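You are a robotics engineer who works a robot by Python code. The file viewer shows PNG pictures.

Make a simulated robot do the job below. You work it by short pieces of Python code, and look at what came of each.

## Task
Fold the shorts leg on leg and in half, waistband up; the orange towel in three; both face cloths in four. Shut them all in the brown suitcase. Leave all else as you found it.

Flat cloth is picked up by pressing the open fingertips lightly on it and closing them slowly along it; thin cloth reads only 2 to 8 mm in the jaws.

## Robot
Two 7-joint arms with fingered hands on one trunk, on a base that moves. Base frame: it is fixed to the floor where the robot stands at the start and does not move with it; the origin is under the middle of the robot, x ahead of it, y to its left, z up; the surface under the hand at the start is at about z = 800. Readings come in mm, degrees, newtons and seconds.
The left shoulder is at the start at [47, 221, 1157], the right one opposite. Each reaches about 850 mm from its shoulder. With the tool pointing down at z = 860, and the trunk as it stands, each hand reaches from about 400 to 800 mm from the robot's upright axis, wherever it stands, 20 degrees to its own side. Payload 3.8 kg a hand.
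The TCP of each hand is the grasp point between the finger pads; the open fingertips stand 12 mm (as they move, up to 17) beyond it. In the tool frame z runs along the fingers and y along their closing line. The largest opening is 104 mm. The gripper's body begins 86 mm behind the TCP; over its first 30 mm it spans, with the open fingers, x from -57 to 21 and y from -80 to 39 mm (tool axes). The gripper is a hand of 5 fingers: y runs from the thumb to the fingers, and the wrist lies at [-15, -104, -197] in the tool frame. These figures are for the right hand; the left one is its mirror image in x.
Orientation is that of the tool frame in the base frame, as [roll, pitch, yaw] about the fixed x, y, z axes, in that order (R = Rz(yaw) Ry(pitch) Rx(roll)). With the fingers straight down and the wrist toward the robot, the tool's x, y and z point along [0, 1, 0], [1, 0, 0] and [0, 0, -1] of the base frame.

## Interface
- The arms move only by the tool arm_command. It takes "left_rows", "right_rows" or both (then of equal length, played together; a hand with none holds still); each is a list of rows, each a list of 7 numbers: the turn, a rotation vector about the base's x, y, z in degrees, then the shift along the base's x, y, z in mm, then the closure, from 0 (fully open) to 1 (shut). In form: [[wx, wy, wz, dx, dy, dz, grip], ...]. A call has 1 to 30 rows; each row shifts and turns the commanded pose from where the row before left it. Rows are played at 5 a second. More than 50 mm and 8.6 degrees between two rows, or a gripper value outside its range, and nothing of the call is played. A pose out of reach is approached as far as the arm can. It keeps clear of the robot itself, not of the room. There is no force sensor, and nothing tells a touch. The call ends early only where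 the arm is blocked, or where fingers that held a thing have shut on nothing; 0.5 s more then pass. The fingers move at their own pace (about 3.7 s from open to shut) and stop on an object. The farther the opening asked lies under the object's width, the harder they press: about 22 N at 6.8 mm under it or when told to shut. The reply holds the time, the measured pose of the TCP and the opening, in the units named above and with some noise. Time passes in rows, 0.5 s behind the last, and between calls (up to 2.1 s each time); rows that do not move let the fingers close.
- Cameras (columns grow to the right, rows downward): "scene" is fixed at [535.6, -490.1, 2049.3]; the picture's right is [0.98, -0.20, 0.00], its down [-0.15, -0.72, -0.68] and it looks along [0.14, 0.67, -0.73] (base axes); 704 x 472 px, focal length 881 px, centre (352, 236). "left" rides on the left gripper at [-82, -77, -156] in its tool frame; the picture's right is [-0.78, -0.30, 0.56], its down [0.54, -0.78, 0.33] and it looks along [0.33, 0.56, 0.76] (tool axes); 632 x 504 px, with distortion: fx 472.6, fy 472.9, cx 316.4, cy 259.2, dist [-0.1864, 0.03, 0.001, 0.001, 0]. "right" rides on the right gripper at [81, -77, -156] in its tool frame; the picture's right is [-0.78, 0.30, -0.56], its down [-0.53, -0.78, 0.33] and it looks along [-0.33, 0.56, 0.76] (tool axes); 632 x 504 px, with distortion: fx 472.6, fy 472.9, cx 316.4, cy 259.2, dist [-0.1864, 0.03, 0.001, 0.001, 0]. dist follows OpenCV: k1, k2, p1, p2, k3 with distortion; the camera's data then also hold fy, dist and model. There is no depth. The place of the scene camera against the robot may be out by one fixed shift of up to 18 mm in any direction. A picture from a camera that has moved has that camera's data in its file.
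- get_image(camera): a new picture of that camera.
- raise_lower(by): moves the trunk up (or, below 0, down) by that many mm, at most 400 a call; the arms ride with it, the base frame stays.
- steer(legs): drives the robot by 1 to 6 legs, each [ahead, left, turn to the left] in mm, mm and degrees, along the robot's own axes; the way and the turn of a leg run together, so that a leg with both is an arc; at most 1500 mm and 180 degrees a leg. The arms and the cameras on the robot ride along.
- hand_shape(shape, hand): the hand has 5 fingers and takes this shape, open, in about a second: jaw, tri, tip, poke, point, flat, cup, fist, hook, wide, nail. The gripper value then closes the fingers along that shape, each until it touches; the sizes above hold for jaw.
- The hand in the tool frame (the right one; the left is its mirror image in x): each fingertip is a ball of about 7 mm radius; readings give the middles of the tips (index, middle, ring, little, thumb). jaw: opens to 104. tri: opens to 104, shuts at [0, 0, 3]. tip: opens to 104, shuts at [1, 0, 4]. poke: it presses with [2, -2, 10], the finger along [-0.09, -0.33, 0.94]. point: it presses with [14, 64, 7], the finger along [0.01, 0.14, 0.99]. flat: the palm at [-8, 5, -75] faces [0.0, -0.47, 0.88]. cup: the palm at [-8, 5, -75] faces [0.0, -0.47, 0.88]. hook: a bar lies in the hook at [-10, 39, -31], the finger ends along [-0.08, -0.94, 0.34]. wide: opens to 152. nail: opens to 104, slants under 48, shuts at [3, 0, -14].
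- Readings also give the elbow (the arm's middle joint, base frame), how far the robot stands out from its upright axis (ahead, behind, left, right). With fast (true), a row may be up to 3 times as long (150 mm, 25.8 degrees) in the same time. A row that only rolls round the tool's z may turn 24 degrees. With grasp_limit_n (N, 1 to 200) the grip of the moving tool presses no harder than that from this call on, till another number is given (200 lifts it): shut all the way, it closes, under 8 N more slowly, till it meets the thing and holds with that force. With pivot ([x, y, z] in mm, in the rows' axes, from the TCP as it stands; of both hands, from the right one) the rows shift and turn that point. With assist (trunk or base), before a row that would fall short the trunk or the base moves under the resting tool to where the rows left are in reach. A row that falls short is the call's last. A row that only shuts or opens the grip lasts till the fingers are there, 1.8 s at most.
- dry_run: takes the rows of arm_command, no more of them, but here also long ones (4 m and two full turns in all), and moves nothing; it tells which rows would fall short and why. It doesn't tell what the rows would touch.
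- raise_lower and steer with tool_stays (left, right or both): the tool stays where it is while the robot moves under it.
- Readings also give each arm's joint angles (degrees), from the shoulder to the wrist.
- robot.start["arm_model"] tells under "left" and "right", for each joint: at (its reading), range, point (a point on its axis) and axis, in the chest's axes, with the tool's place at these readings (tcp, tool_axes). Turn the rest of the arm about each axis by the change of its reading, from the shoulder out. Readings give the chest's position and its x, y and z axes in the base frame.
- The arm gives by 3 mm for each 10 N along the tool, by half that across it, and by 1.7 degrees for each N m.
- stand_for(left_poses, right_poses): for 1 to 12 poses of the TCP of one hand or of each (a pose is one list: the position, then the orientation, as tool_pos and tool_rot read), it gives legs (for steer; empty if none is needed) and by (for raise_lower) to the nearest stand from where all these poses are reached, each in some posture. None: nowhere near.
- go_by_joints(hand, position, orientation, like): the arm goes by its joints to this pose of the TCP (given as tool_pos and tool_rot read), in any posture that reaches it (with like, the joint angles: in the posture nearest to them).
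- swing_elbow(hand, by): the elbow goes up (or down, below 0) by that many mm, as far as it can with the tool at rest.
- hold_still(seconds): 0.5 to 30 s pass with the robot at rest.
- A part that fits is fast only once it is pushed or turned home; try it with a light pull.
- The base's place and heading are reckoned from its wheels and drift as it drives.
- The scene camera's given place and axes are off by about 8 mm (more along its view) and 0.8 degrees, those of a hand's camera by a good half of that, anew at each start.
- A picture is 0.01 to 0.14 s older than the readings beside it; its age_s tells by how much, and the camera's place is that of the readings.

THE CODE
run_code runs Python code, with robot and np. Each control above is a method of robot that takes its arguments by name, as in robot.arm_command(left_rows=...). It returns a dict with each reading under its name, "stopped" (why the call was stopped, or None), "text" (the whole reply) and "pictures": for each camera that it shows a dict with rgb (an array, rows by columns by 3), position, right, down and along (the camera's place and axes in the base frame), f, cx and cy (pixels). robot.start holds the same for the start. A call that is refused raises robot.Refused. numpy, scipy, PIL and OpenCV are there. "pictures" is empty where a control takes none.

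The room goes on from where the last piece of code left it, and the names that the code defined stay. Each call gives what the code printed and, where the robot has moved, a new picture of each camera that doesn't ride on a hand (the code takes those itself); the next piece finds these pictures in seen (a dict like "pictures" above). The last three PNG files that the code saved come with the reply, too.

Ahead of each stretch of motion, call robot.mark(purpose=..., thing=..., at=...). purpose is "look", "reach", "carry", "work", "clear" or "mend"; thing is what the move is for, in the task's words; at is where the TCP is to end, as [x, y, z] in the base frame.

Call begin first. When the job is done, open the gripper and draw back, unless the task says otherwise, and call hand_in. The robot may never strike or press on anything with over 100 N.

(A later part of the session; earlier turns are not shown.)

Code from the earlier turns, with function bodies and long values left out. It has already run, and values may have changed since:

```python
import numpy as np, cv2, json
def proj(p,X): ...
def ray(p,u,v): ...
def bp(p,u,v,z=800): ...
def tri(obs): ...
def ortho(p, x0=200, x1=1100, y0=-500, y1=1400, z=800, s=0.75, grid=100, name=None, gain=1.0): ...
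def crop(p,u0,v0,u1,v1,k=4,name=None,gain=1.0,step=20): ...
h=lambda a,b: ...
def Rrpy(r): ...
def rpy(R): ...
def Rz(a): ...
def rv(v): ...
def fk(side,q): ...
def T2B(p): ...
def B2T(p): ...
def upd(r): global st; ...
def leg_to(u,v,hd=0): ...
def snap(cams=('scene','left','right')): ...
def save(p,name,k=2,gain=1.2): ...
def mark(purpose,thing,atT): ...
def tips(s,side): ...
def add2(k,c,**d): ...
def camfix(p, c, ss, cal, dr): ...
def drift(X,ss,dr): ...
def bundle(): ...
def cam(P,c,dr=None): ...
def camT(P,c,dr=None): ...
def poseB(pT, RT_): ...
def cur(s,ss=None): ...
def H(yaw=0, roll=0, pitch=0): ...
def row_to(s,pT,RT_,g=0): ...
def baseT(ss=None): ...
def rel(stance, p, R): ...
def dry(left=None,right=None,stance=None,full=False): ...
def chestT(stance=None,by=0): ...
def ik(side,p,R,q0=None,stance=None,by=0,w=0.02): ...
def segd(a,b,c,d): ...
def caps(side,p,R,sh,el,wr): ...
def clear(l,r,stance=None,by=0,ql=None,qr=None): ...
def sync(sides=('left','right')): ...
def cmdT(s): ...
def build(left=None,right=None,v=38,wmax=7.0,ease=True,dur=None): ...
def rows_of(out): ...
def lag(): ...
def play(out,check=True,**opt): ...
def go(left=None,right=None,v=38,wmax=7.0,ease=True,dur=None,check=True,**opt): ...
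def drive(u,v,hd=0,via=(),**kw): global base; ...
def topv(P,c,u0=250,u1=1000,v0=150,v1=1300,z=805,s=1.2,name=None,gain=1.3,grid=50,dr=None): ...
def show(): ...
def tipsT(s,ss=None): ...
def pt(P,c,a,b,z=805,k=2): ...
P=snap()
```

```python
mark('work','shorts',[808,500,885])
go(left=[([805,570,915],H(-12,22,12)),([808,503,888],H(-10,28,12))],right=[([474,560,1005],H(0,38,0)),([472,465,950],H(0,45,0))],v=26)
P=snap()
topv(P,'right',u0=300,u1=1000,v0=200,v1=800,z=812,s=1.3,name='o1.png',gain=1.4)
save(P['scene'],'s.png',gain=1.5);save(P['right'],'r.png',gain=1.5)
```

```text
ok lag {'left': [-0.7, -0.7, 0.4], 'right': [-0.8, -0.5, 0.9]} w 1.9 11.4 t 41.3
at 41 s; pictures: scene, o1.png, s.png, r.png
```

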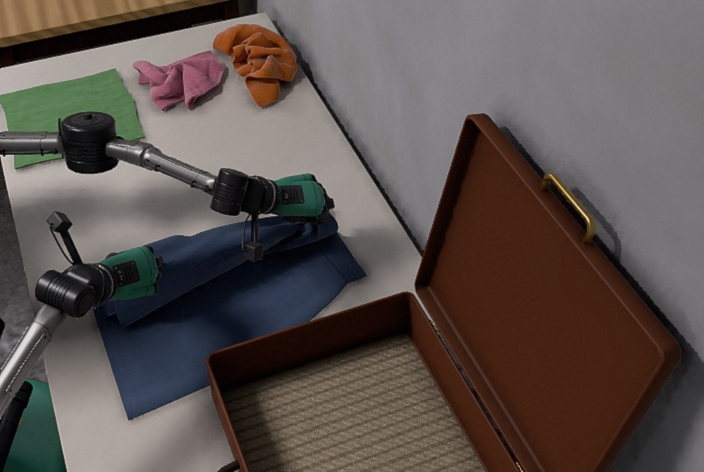

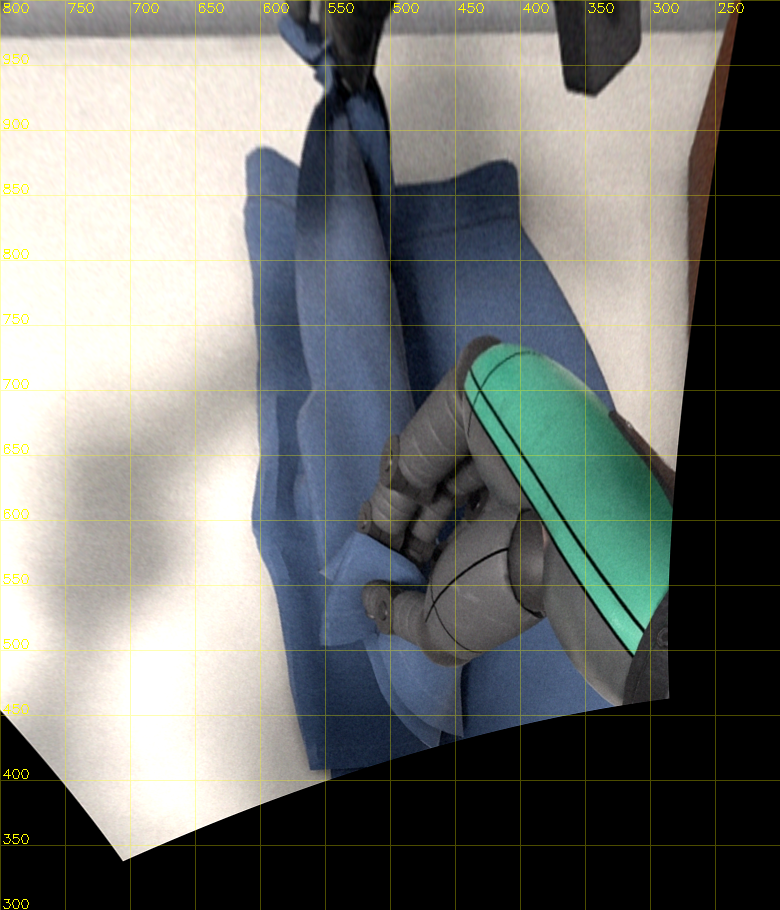

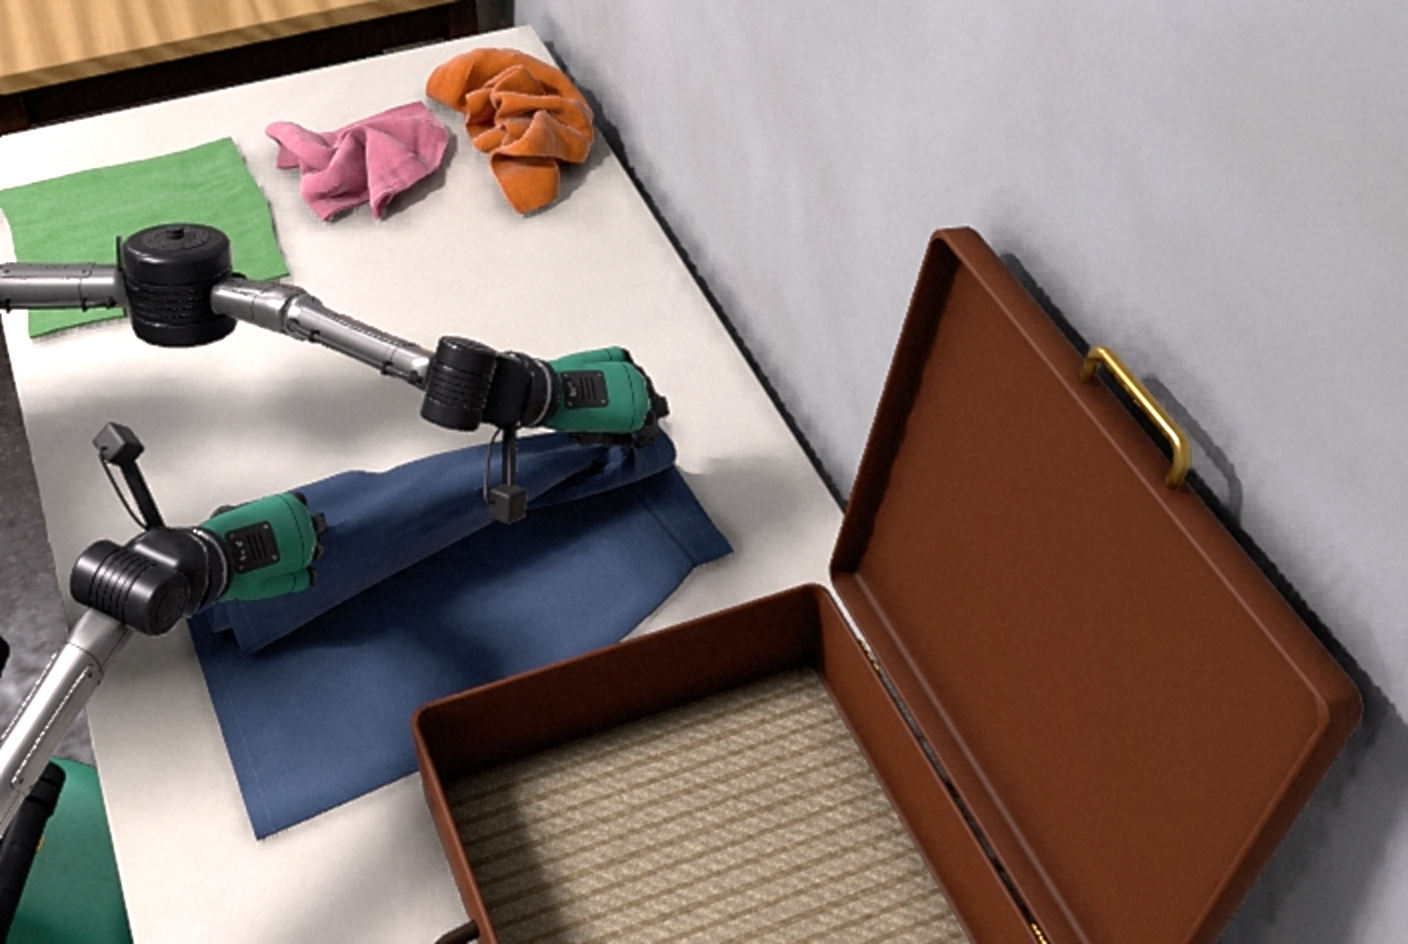

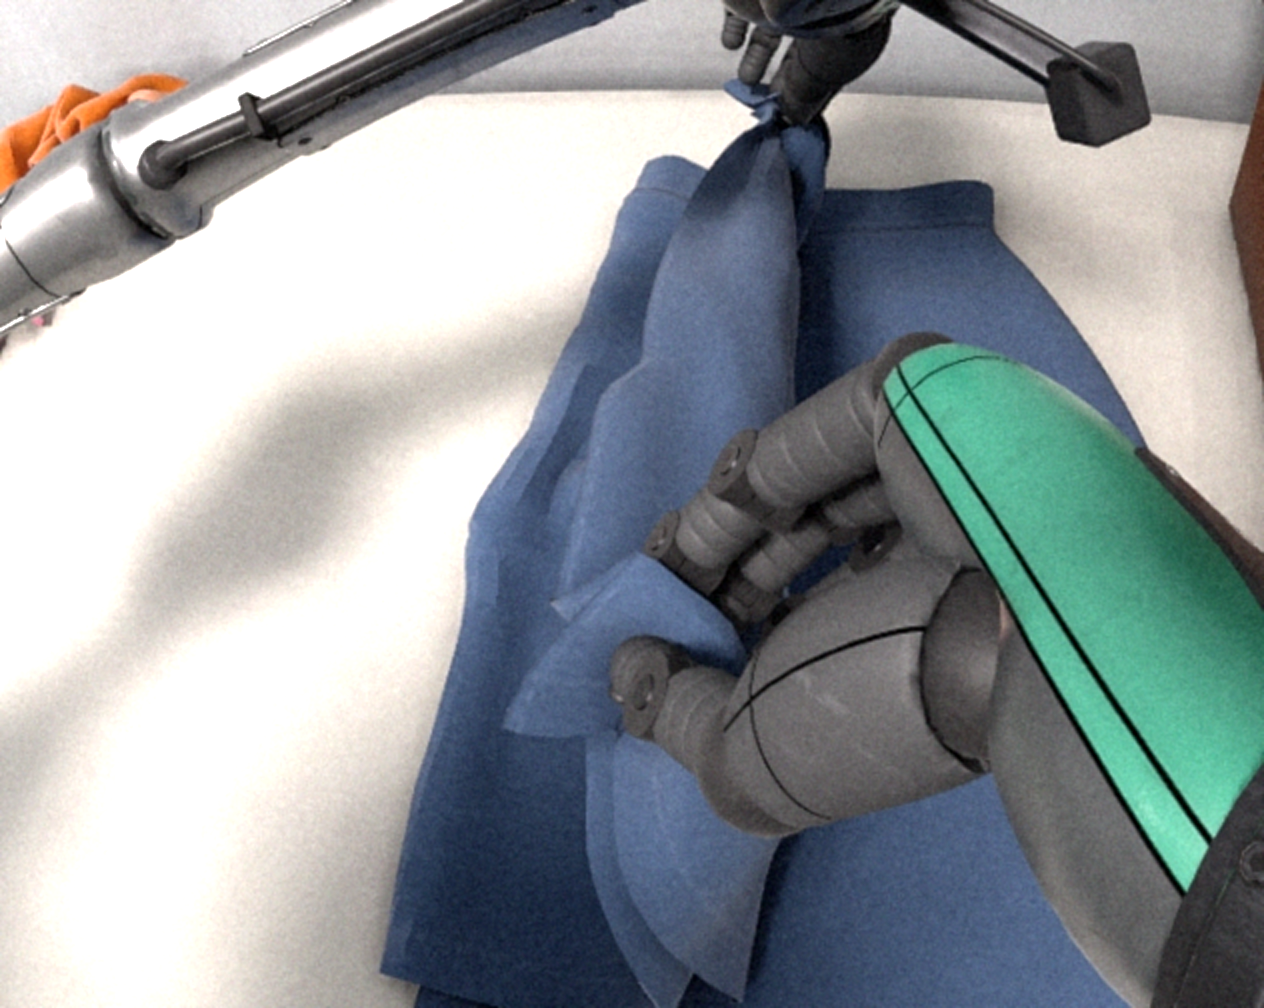

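```python
go(left=[([810,458,860],H(-8,38,12))],right=[([468,372,875],H(0,58,0))],v=22)
P=snap();show()
topv(P,'right',u0=300,u1=1000,v0=200,v1=800,z=812,s=1.3,name='o1.png',gain=1.4)
save(P['scene'],'s.png',gain=1.5);save(P['right'],'r.png',gain=1.5)
```

```text
NOT PLAYED: left hand would fall short: row 7 (row 7: the arm is stretched; short by 5.0 mm and 1.0 degrees; the last pose is in reach with the trunk moved by -50.0 mm; with assist the robot looks for a place from which the rows are in reach)
FAIL lag {'left': [-0.7, -0.7, 0.4], 'right': [-0.8, -0.5, 0.9]} w 1.9 11.4 t 41.3
left T [807.3 502.3 888.4] rpyT [167.9 -28.   79.7] w 1.9 elbowT [471. 731. 997.] q [101, 15, -71, 54, 23, -82, 37]
right T [471.2 464.5 950.9] rpyT [180.  -45.   89.9] w 11.4 elbowT [110. 138. 973.] q [92, 48, -62, 116, -90, 54, -125]
base [ 10.5 647.3 -25.1] chest z 1030.3 travel [-113.0, 343.0] t 41.3
at 42 s; pictures: scene, o1.png, s.png, r.png
```

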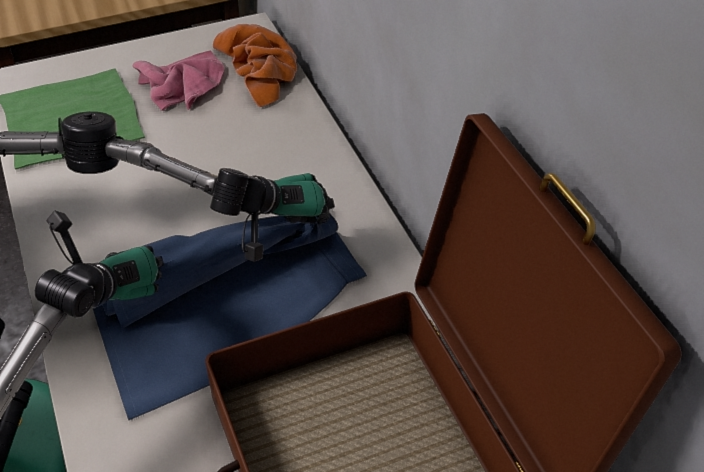

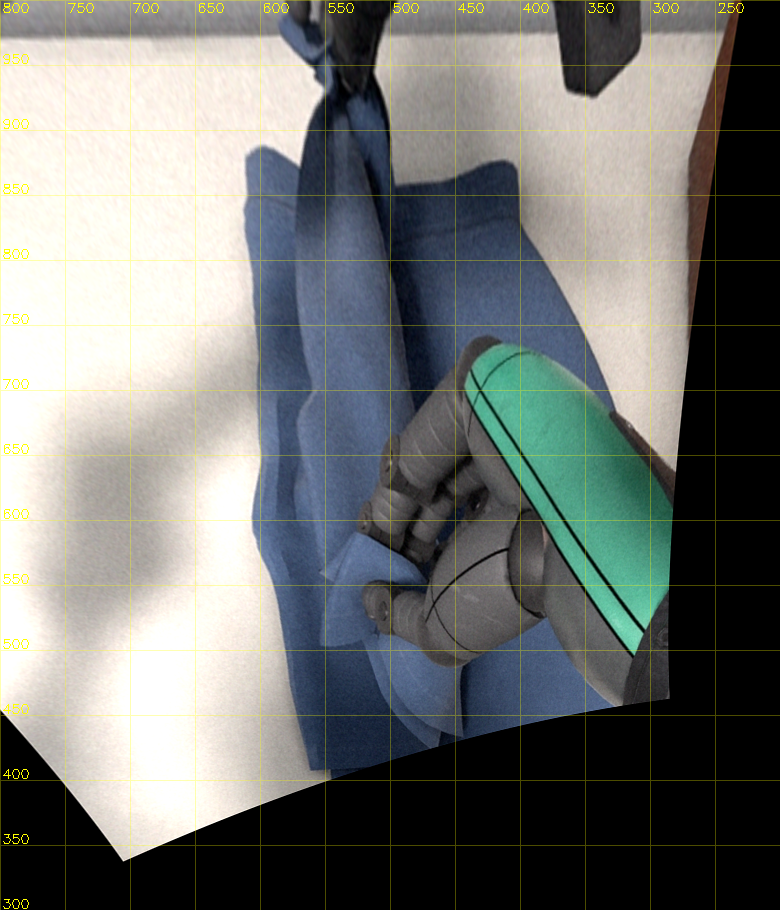

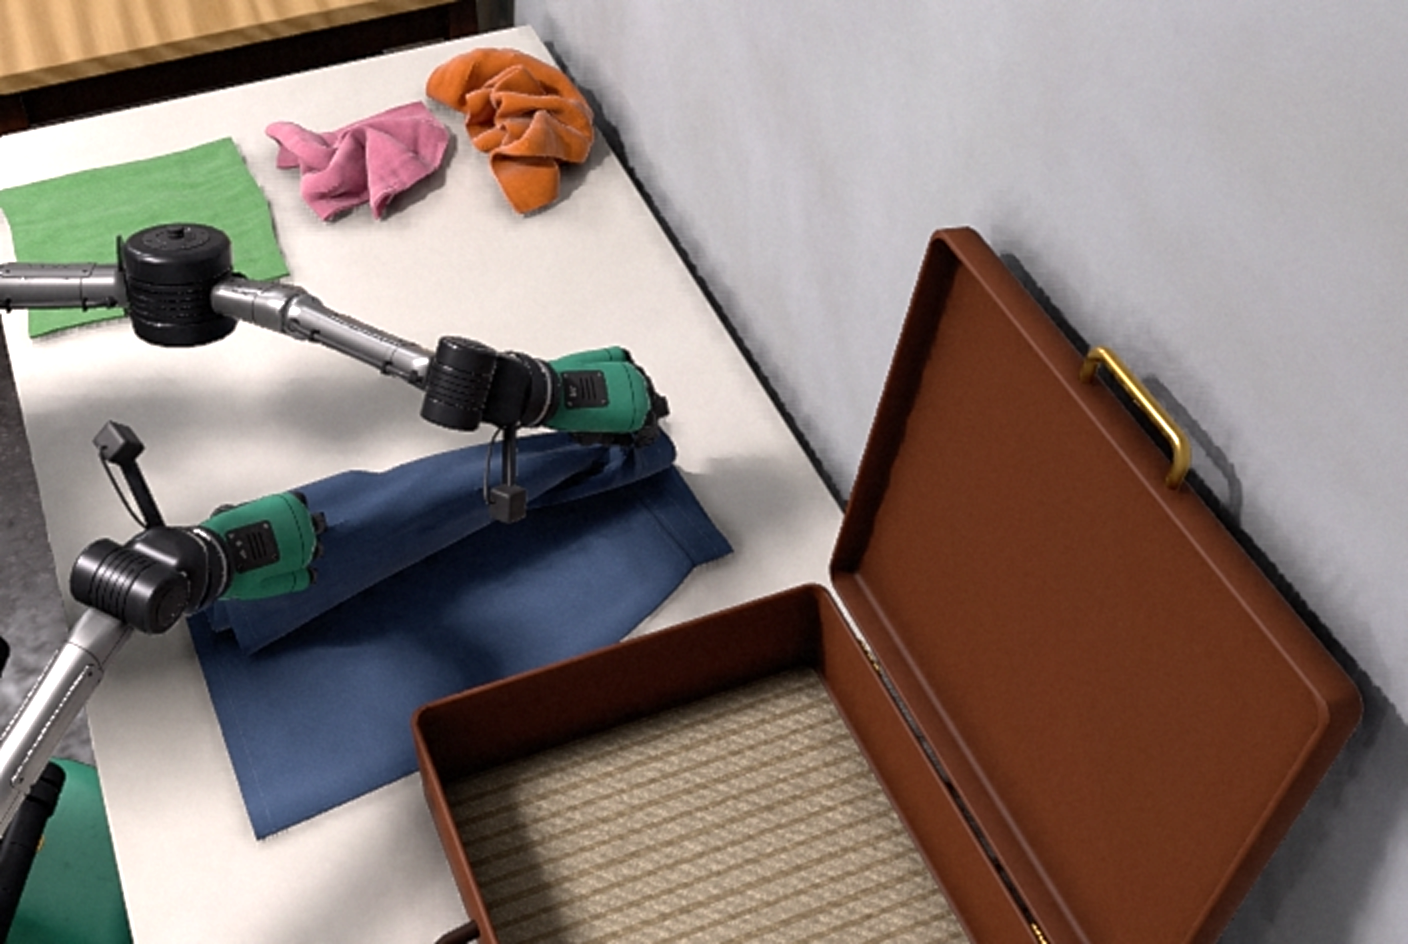

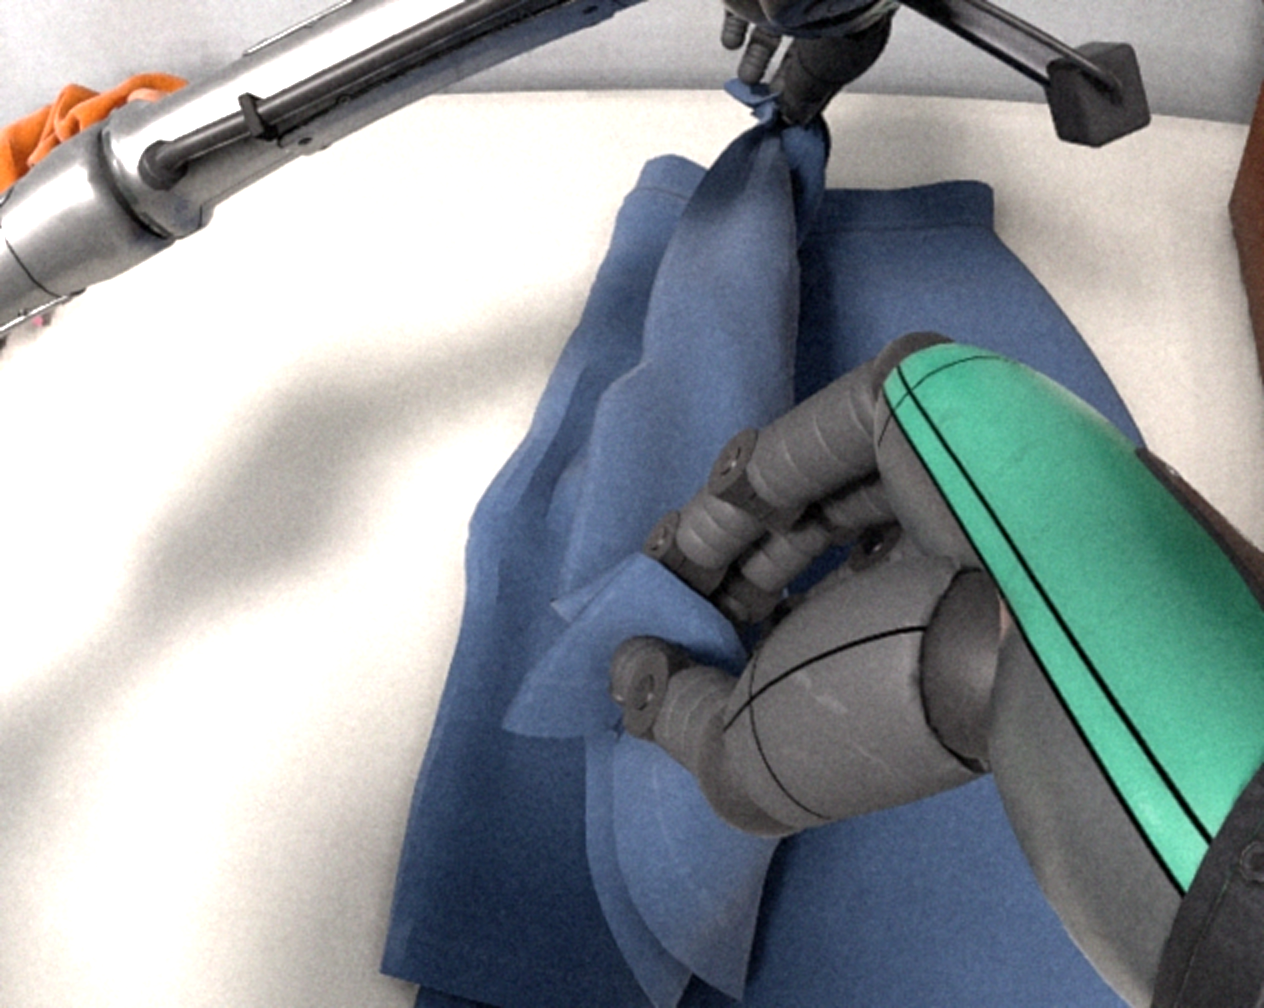

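```python
go(left=[([810,458,860],H(-8,36,22))],right=[([468,372,875],H(0,58,0))],v=22)
P=snap();show()
topv(P,'right',u0=300,u1=1000,v0=200,v1=800,z=812,s=1.3,name='o1.png',gain=1.4)
save(P['scene'],'s.png',gain=1.5);save(P['right'],'r.png',gain=1.5)
```

```text
ok lag {'left': [-2.2, -2.0, -0.1], 'right': [-0.4, 0.1, 1.1]} w 1.9 10.6 t 43.6
left T [807.8 456.  859.9] rpyT [157.9 -36.1  81.7] w 1.9 elbowT [455. 689. 982.] q [99, 7, -78, 46, 12, -77, 41]
right T [467.6 372.1 876.1] rpyT [179.5 -58.   90.3] w 10.6 elbowT [ 43. 131. 925.] q [71, 57, -54, 106, -66, 46, -157]
base [ 10.6 647.3 -25.1] chest z 1030.2 travel [-113.0, 343.0] t 43.6
at 44 s; pictures: scene, o1.png, s.png, r.png
```

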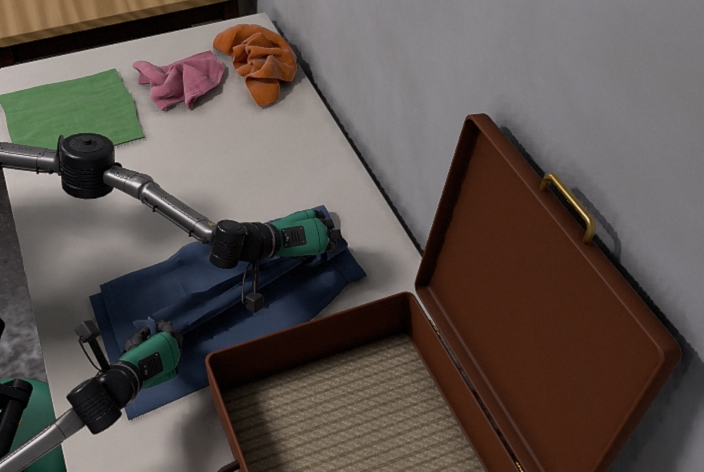

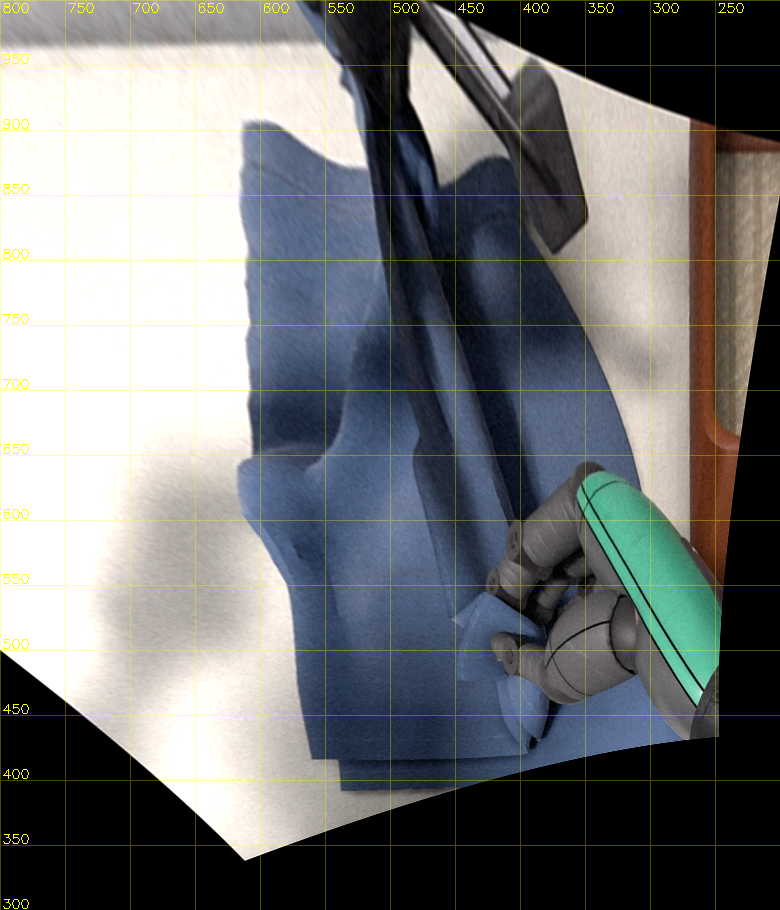

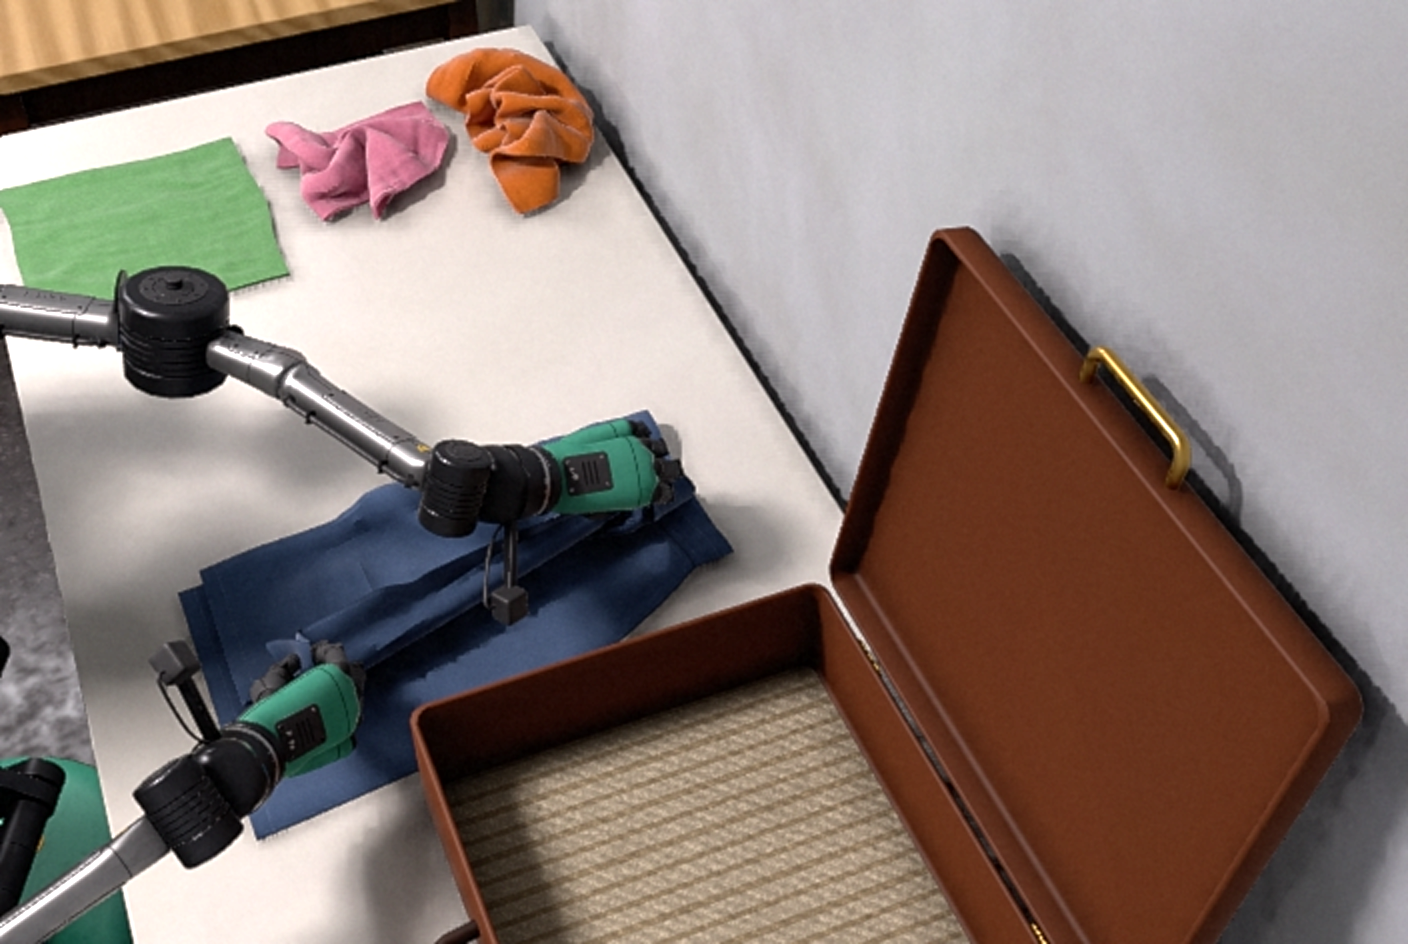

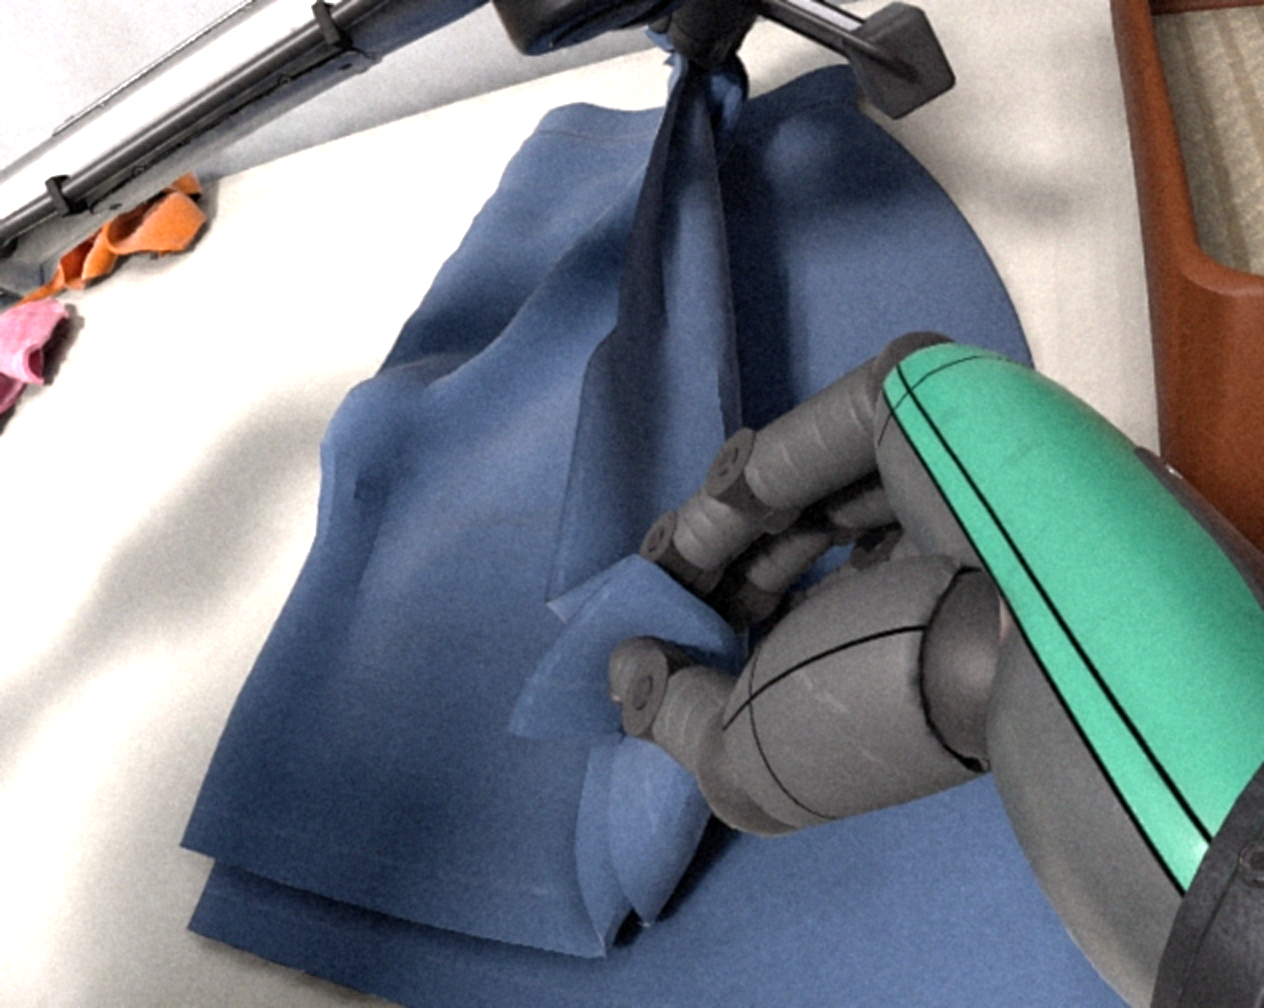

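```python
def campos(s,p,R): return np.array(p,float)+R@[82 if s=='right' else -82,-77,-156]
print(campos('left',*cur('left')).round(),campos('left',[802,430,858],H(-8,26,28)).round())
go(left=[([802,430,858],H(-8,26,28))],right=[([455,335,872],H(0,60,0))],v=15)
P=snap();show()
topv(P,'right',u0=300,u1=1000,v0=200,v1=800,z=812,s=1.3,name='o1.png',gain=1.4)
save(P['scene'],'s.png',gain=1.5);save(P['right'],'r.png',gain=1.5)
```

```text
[660. 342. 905.] [646. 333. 913.]
ok lag {'left': [-2.2, -2.0, -0.4], 'right': [0.2, -0.0, 0.9]} w 1.9 10.6 t 44.9
left T [799.8 428.  857.6] rpyT [152.2 -26.   81.7] w 1.9 elbowT [459. 706. 969.] q [96, 10, -76, 54, 9, -74, 52]
right T [455.2 335.  872.9] rpyT [179.4 -60.2  90.4] w 10.6 elbowT [ 24. 130. 924.] q [66, 60, -49, 103, -58, 49, -165]
base [ 10.6 647.3 -25.1] chest z 1030.2 travel [-113.0, 343.0] t 44.9
at 45 s; pictures: scene, o1.png, s.png, r.png
```

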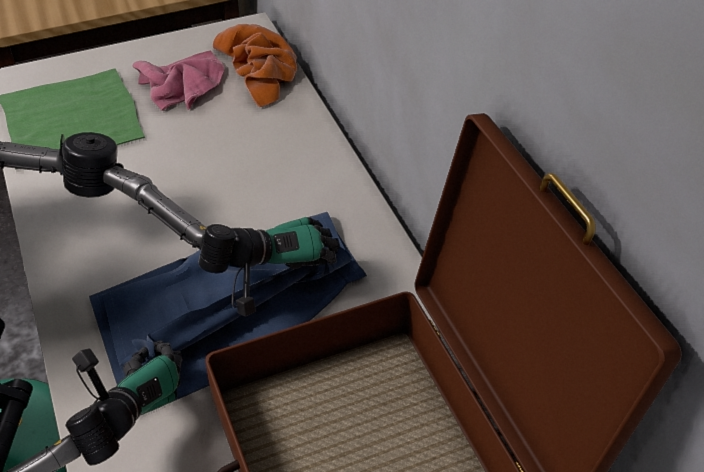

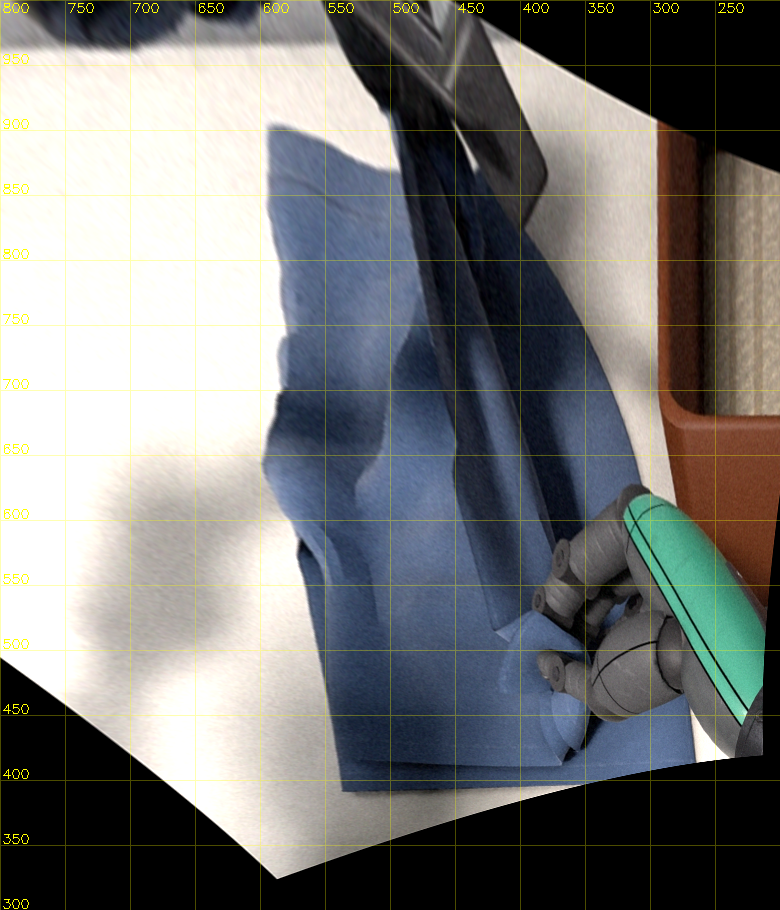

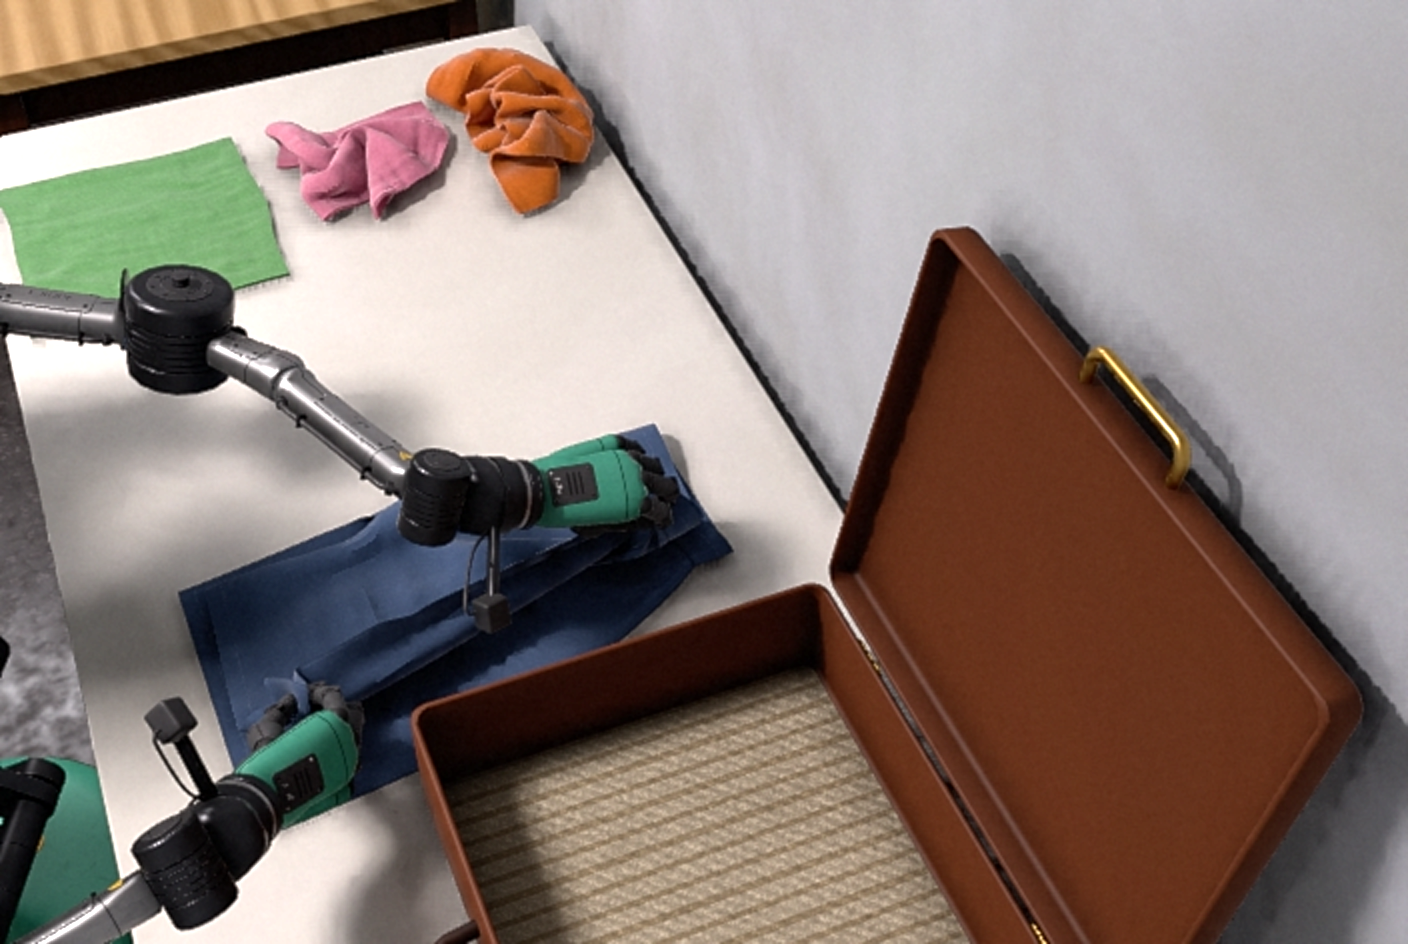

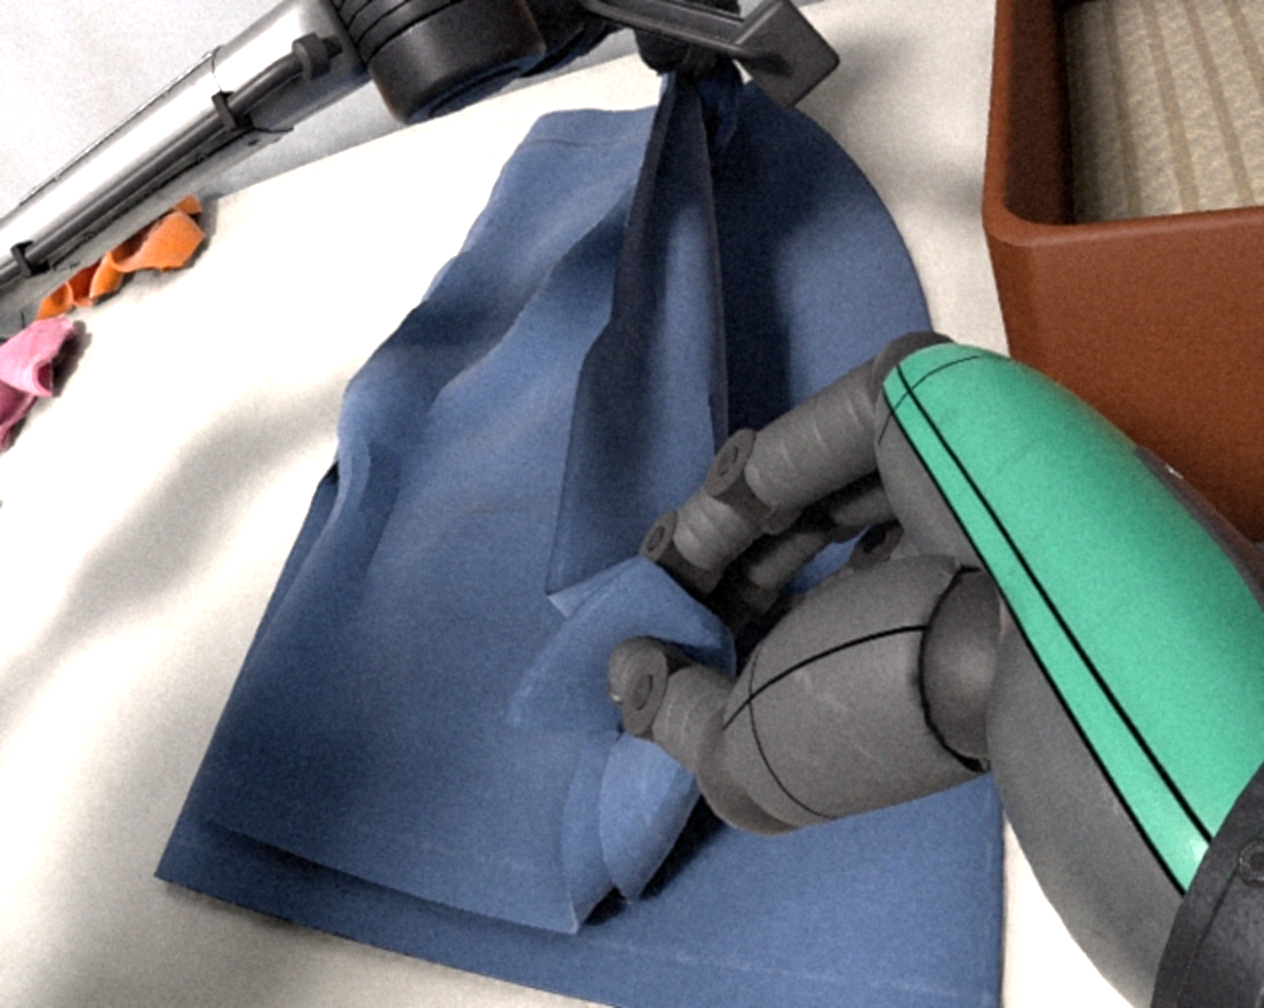

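```python
mark('clear','shorts',[740,470,980])
go(left=[([800,428,862],None,0.55),([790,430,915],H(-8,18,25),0.4),([740,480,985],H(-8,5,12),0.3)],right=[(None,),([444,335,872],),([444,335,872],)],dur=[8,3,3])
P=snap();save(P['right'],'r.png',gain=1.5)
go(right=[([444,328,876],None,0.55),([435,305,930],H(0,48,0),0.4),([420,290,1000],H(0,25,0),0.3)],dur=[8,3,4])
P=snap();show()
topv(P,'right',u0=300,u1=1000,v0=200,v1=800,z=812,s=1.3,name='o1.png',gain=1.4)
save(P['scene'],'s.png',gain=1.5)
```

```text
ok lag {'left': [0.1, -0.2, 0.5], 'right': [-0.5, 0.4, 1.0]} w 73.0 8.7 t 50.0
ok lag {'left': [0.1, -0.1, 0.3], 'right': [-0.9, -0.2, 0.8]} w 73.0 75.2 t 54.4
left T [740.1 479.9 985.3] rpyT [167.7  -5.1  82.2] w 73.0 elbowT [ 479.  772. 1014.] q [103, 23, -59, 74, 32, -93, 50]
right T [ 419.1  289.8 1000.8] rpyT [-179.9  -25.    89.7] w 75.2 elbowT [  43.  117. 1005.] q [96, 61, -49, 109, -80, 77, -149]
base [ 10.6 647.3 -25.1] chest z 1030.8 travel [-113.0, 343.0] t 54.4
at 54 s; pictures: scene, r.png, o1.png, s.png
```

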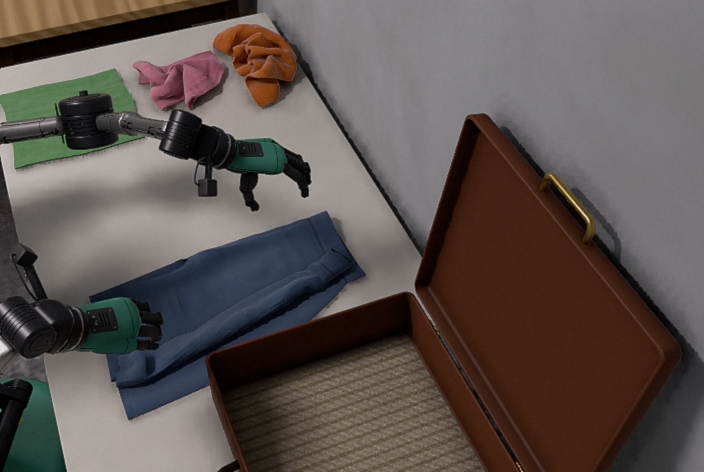

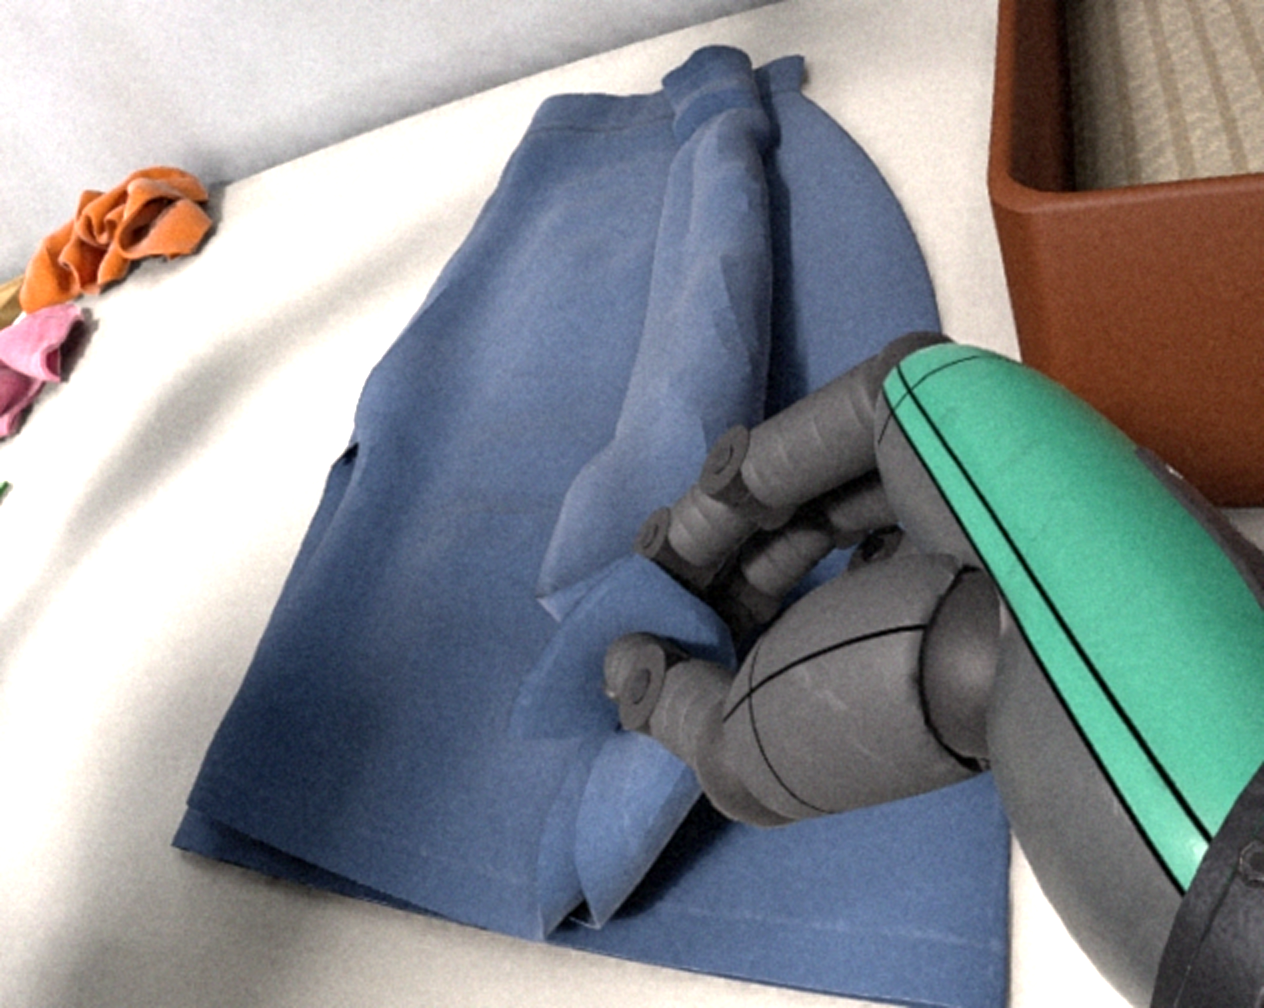

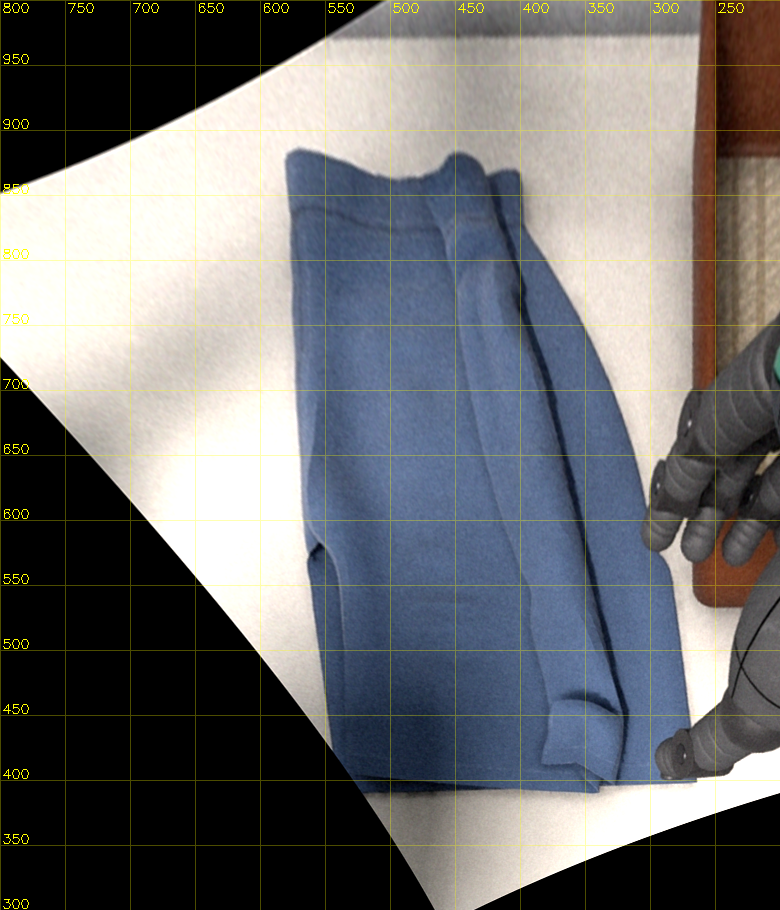

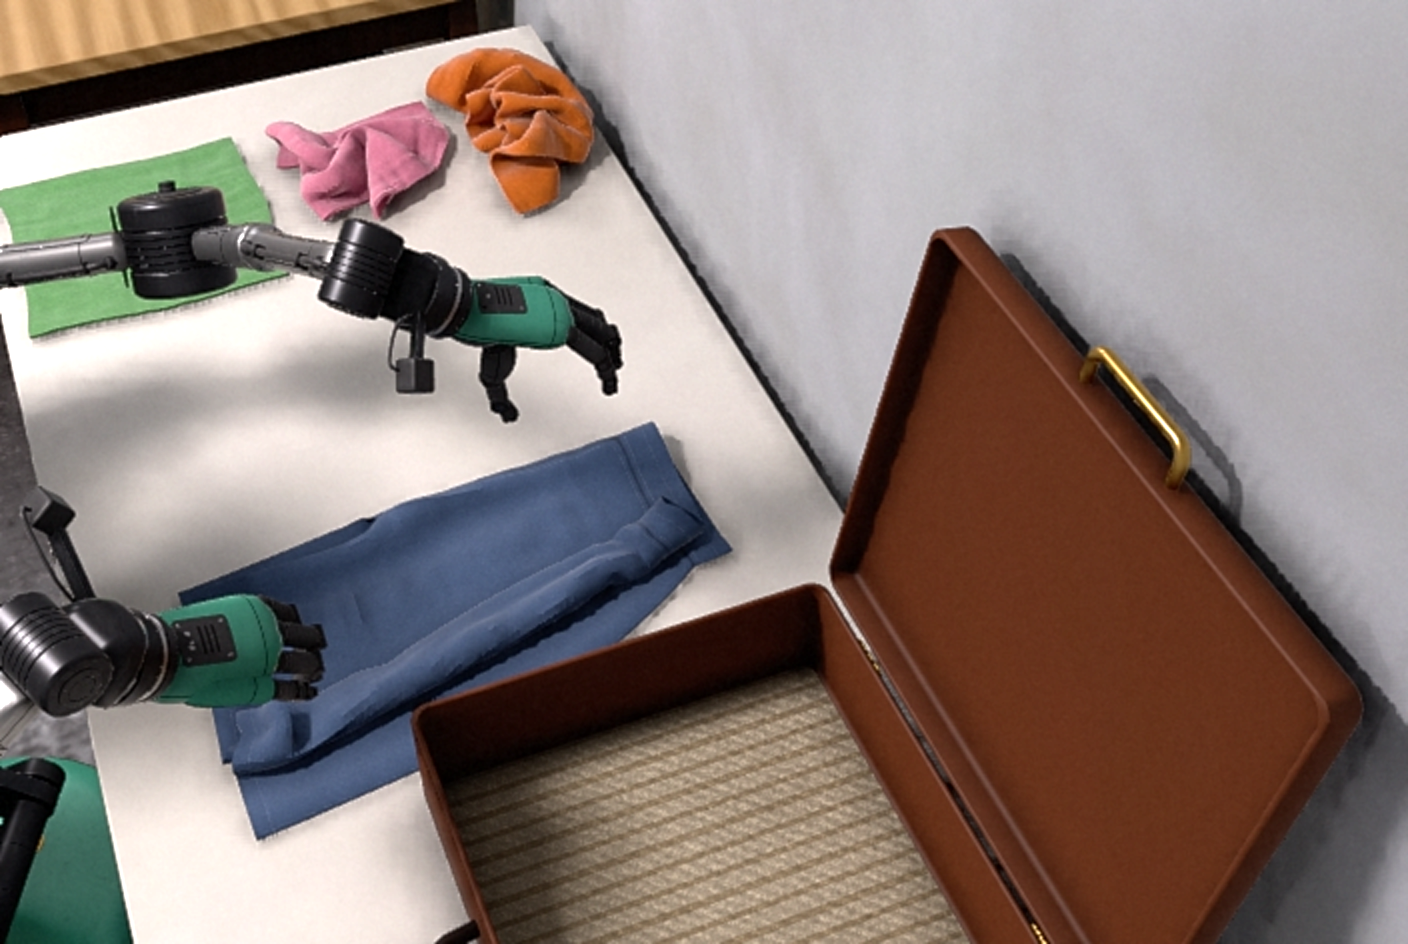

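```python
save(P['left'],'l.png',gain=1.5);save(P['right'],'r.png',gain=1.5)
crop(P['scene'],80,190,390,430,k=4,gain=1.9,name='c1.png')
```

```text
at 54 s; pictures: l.png, r.png, c1.png
```

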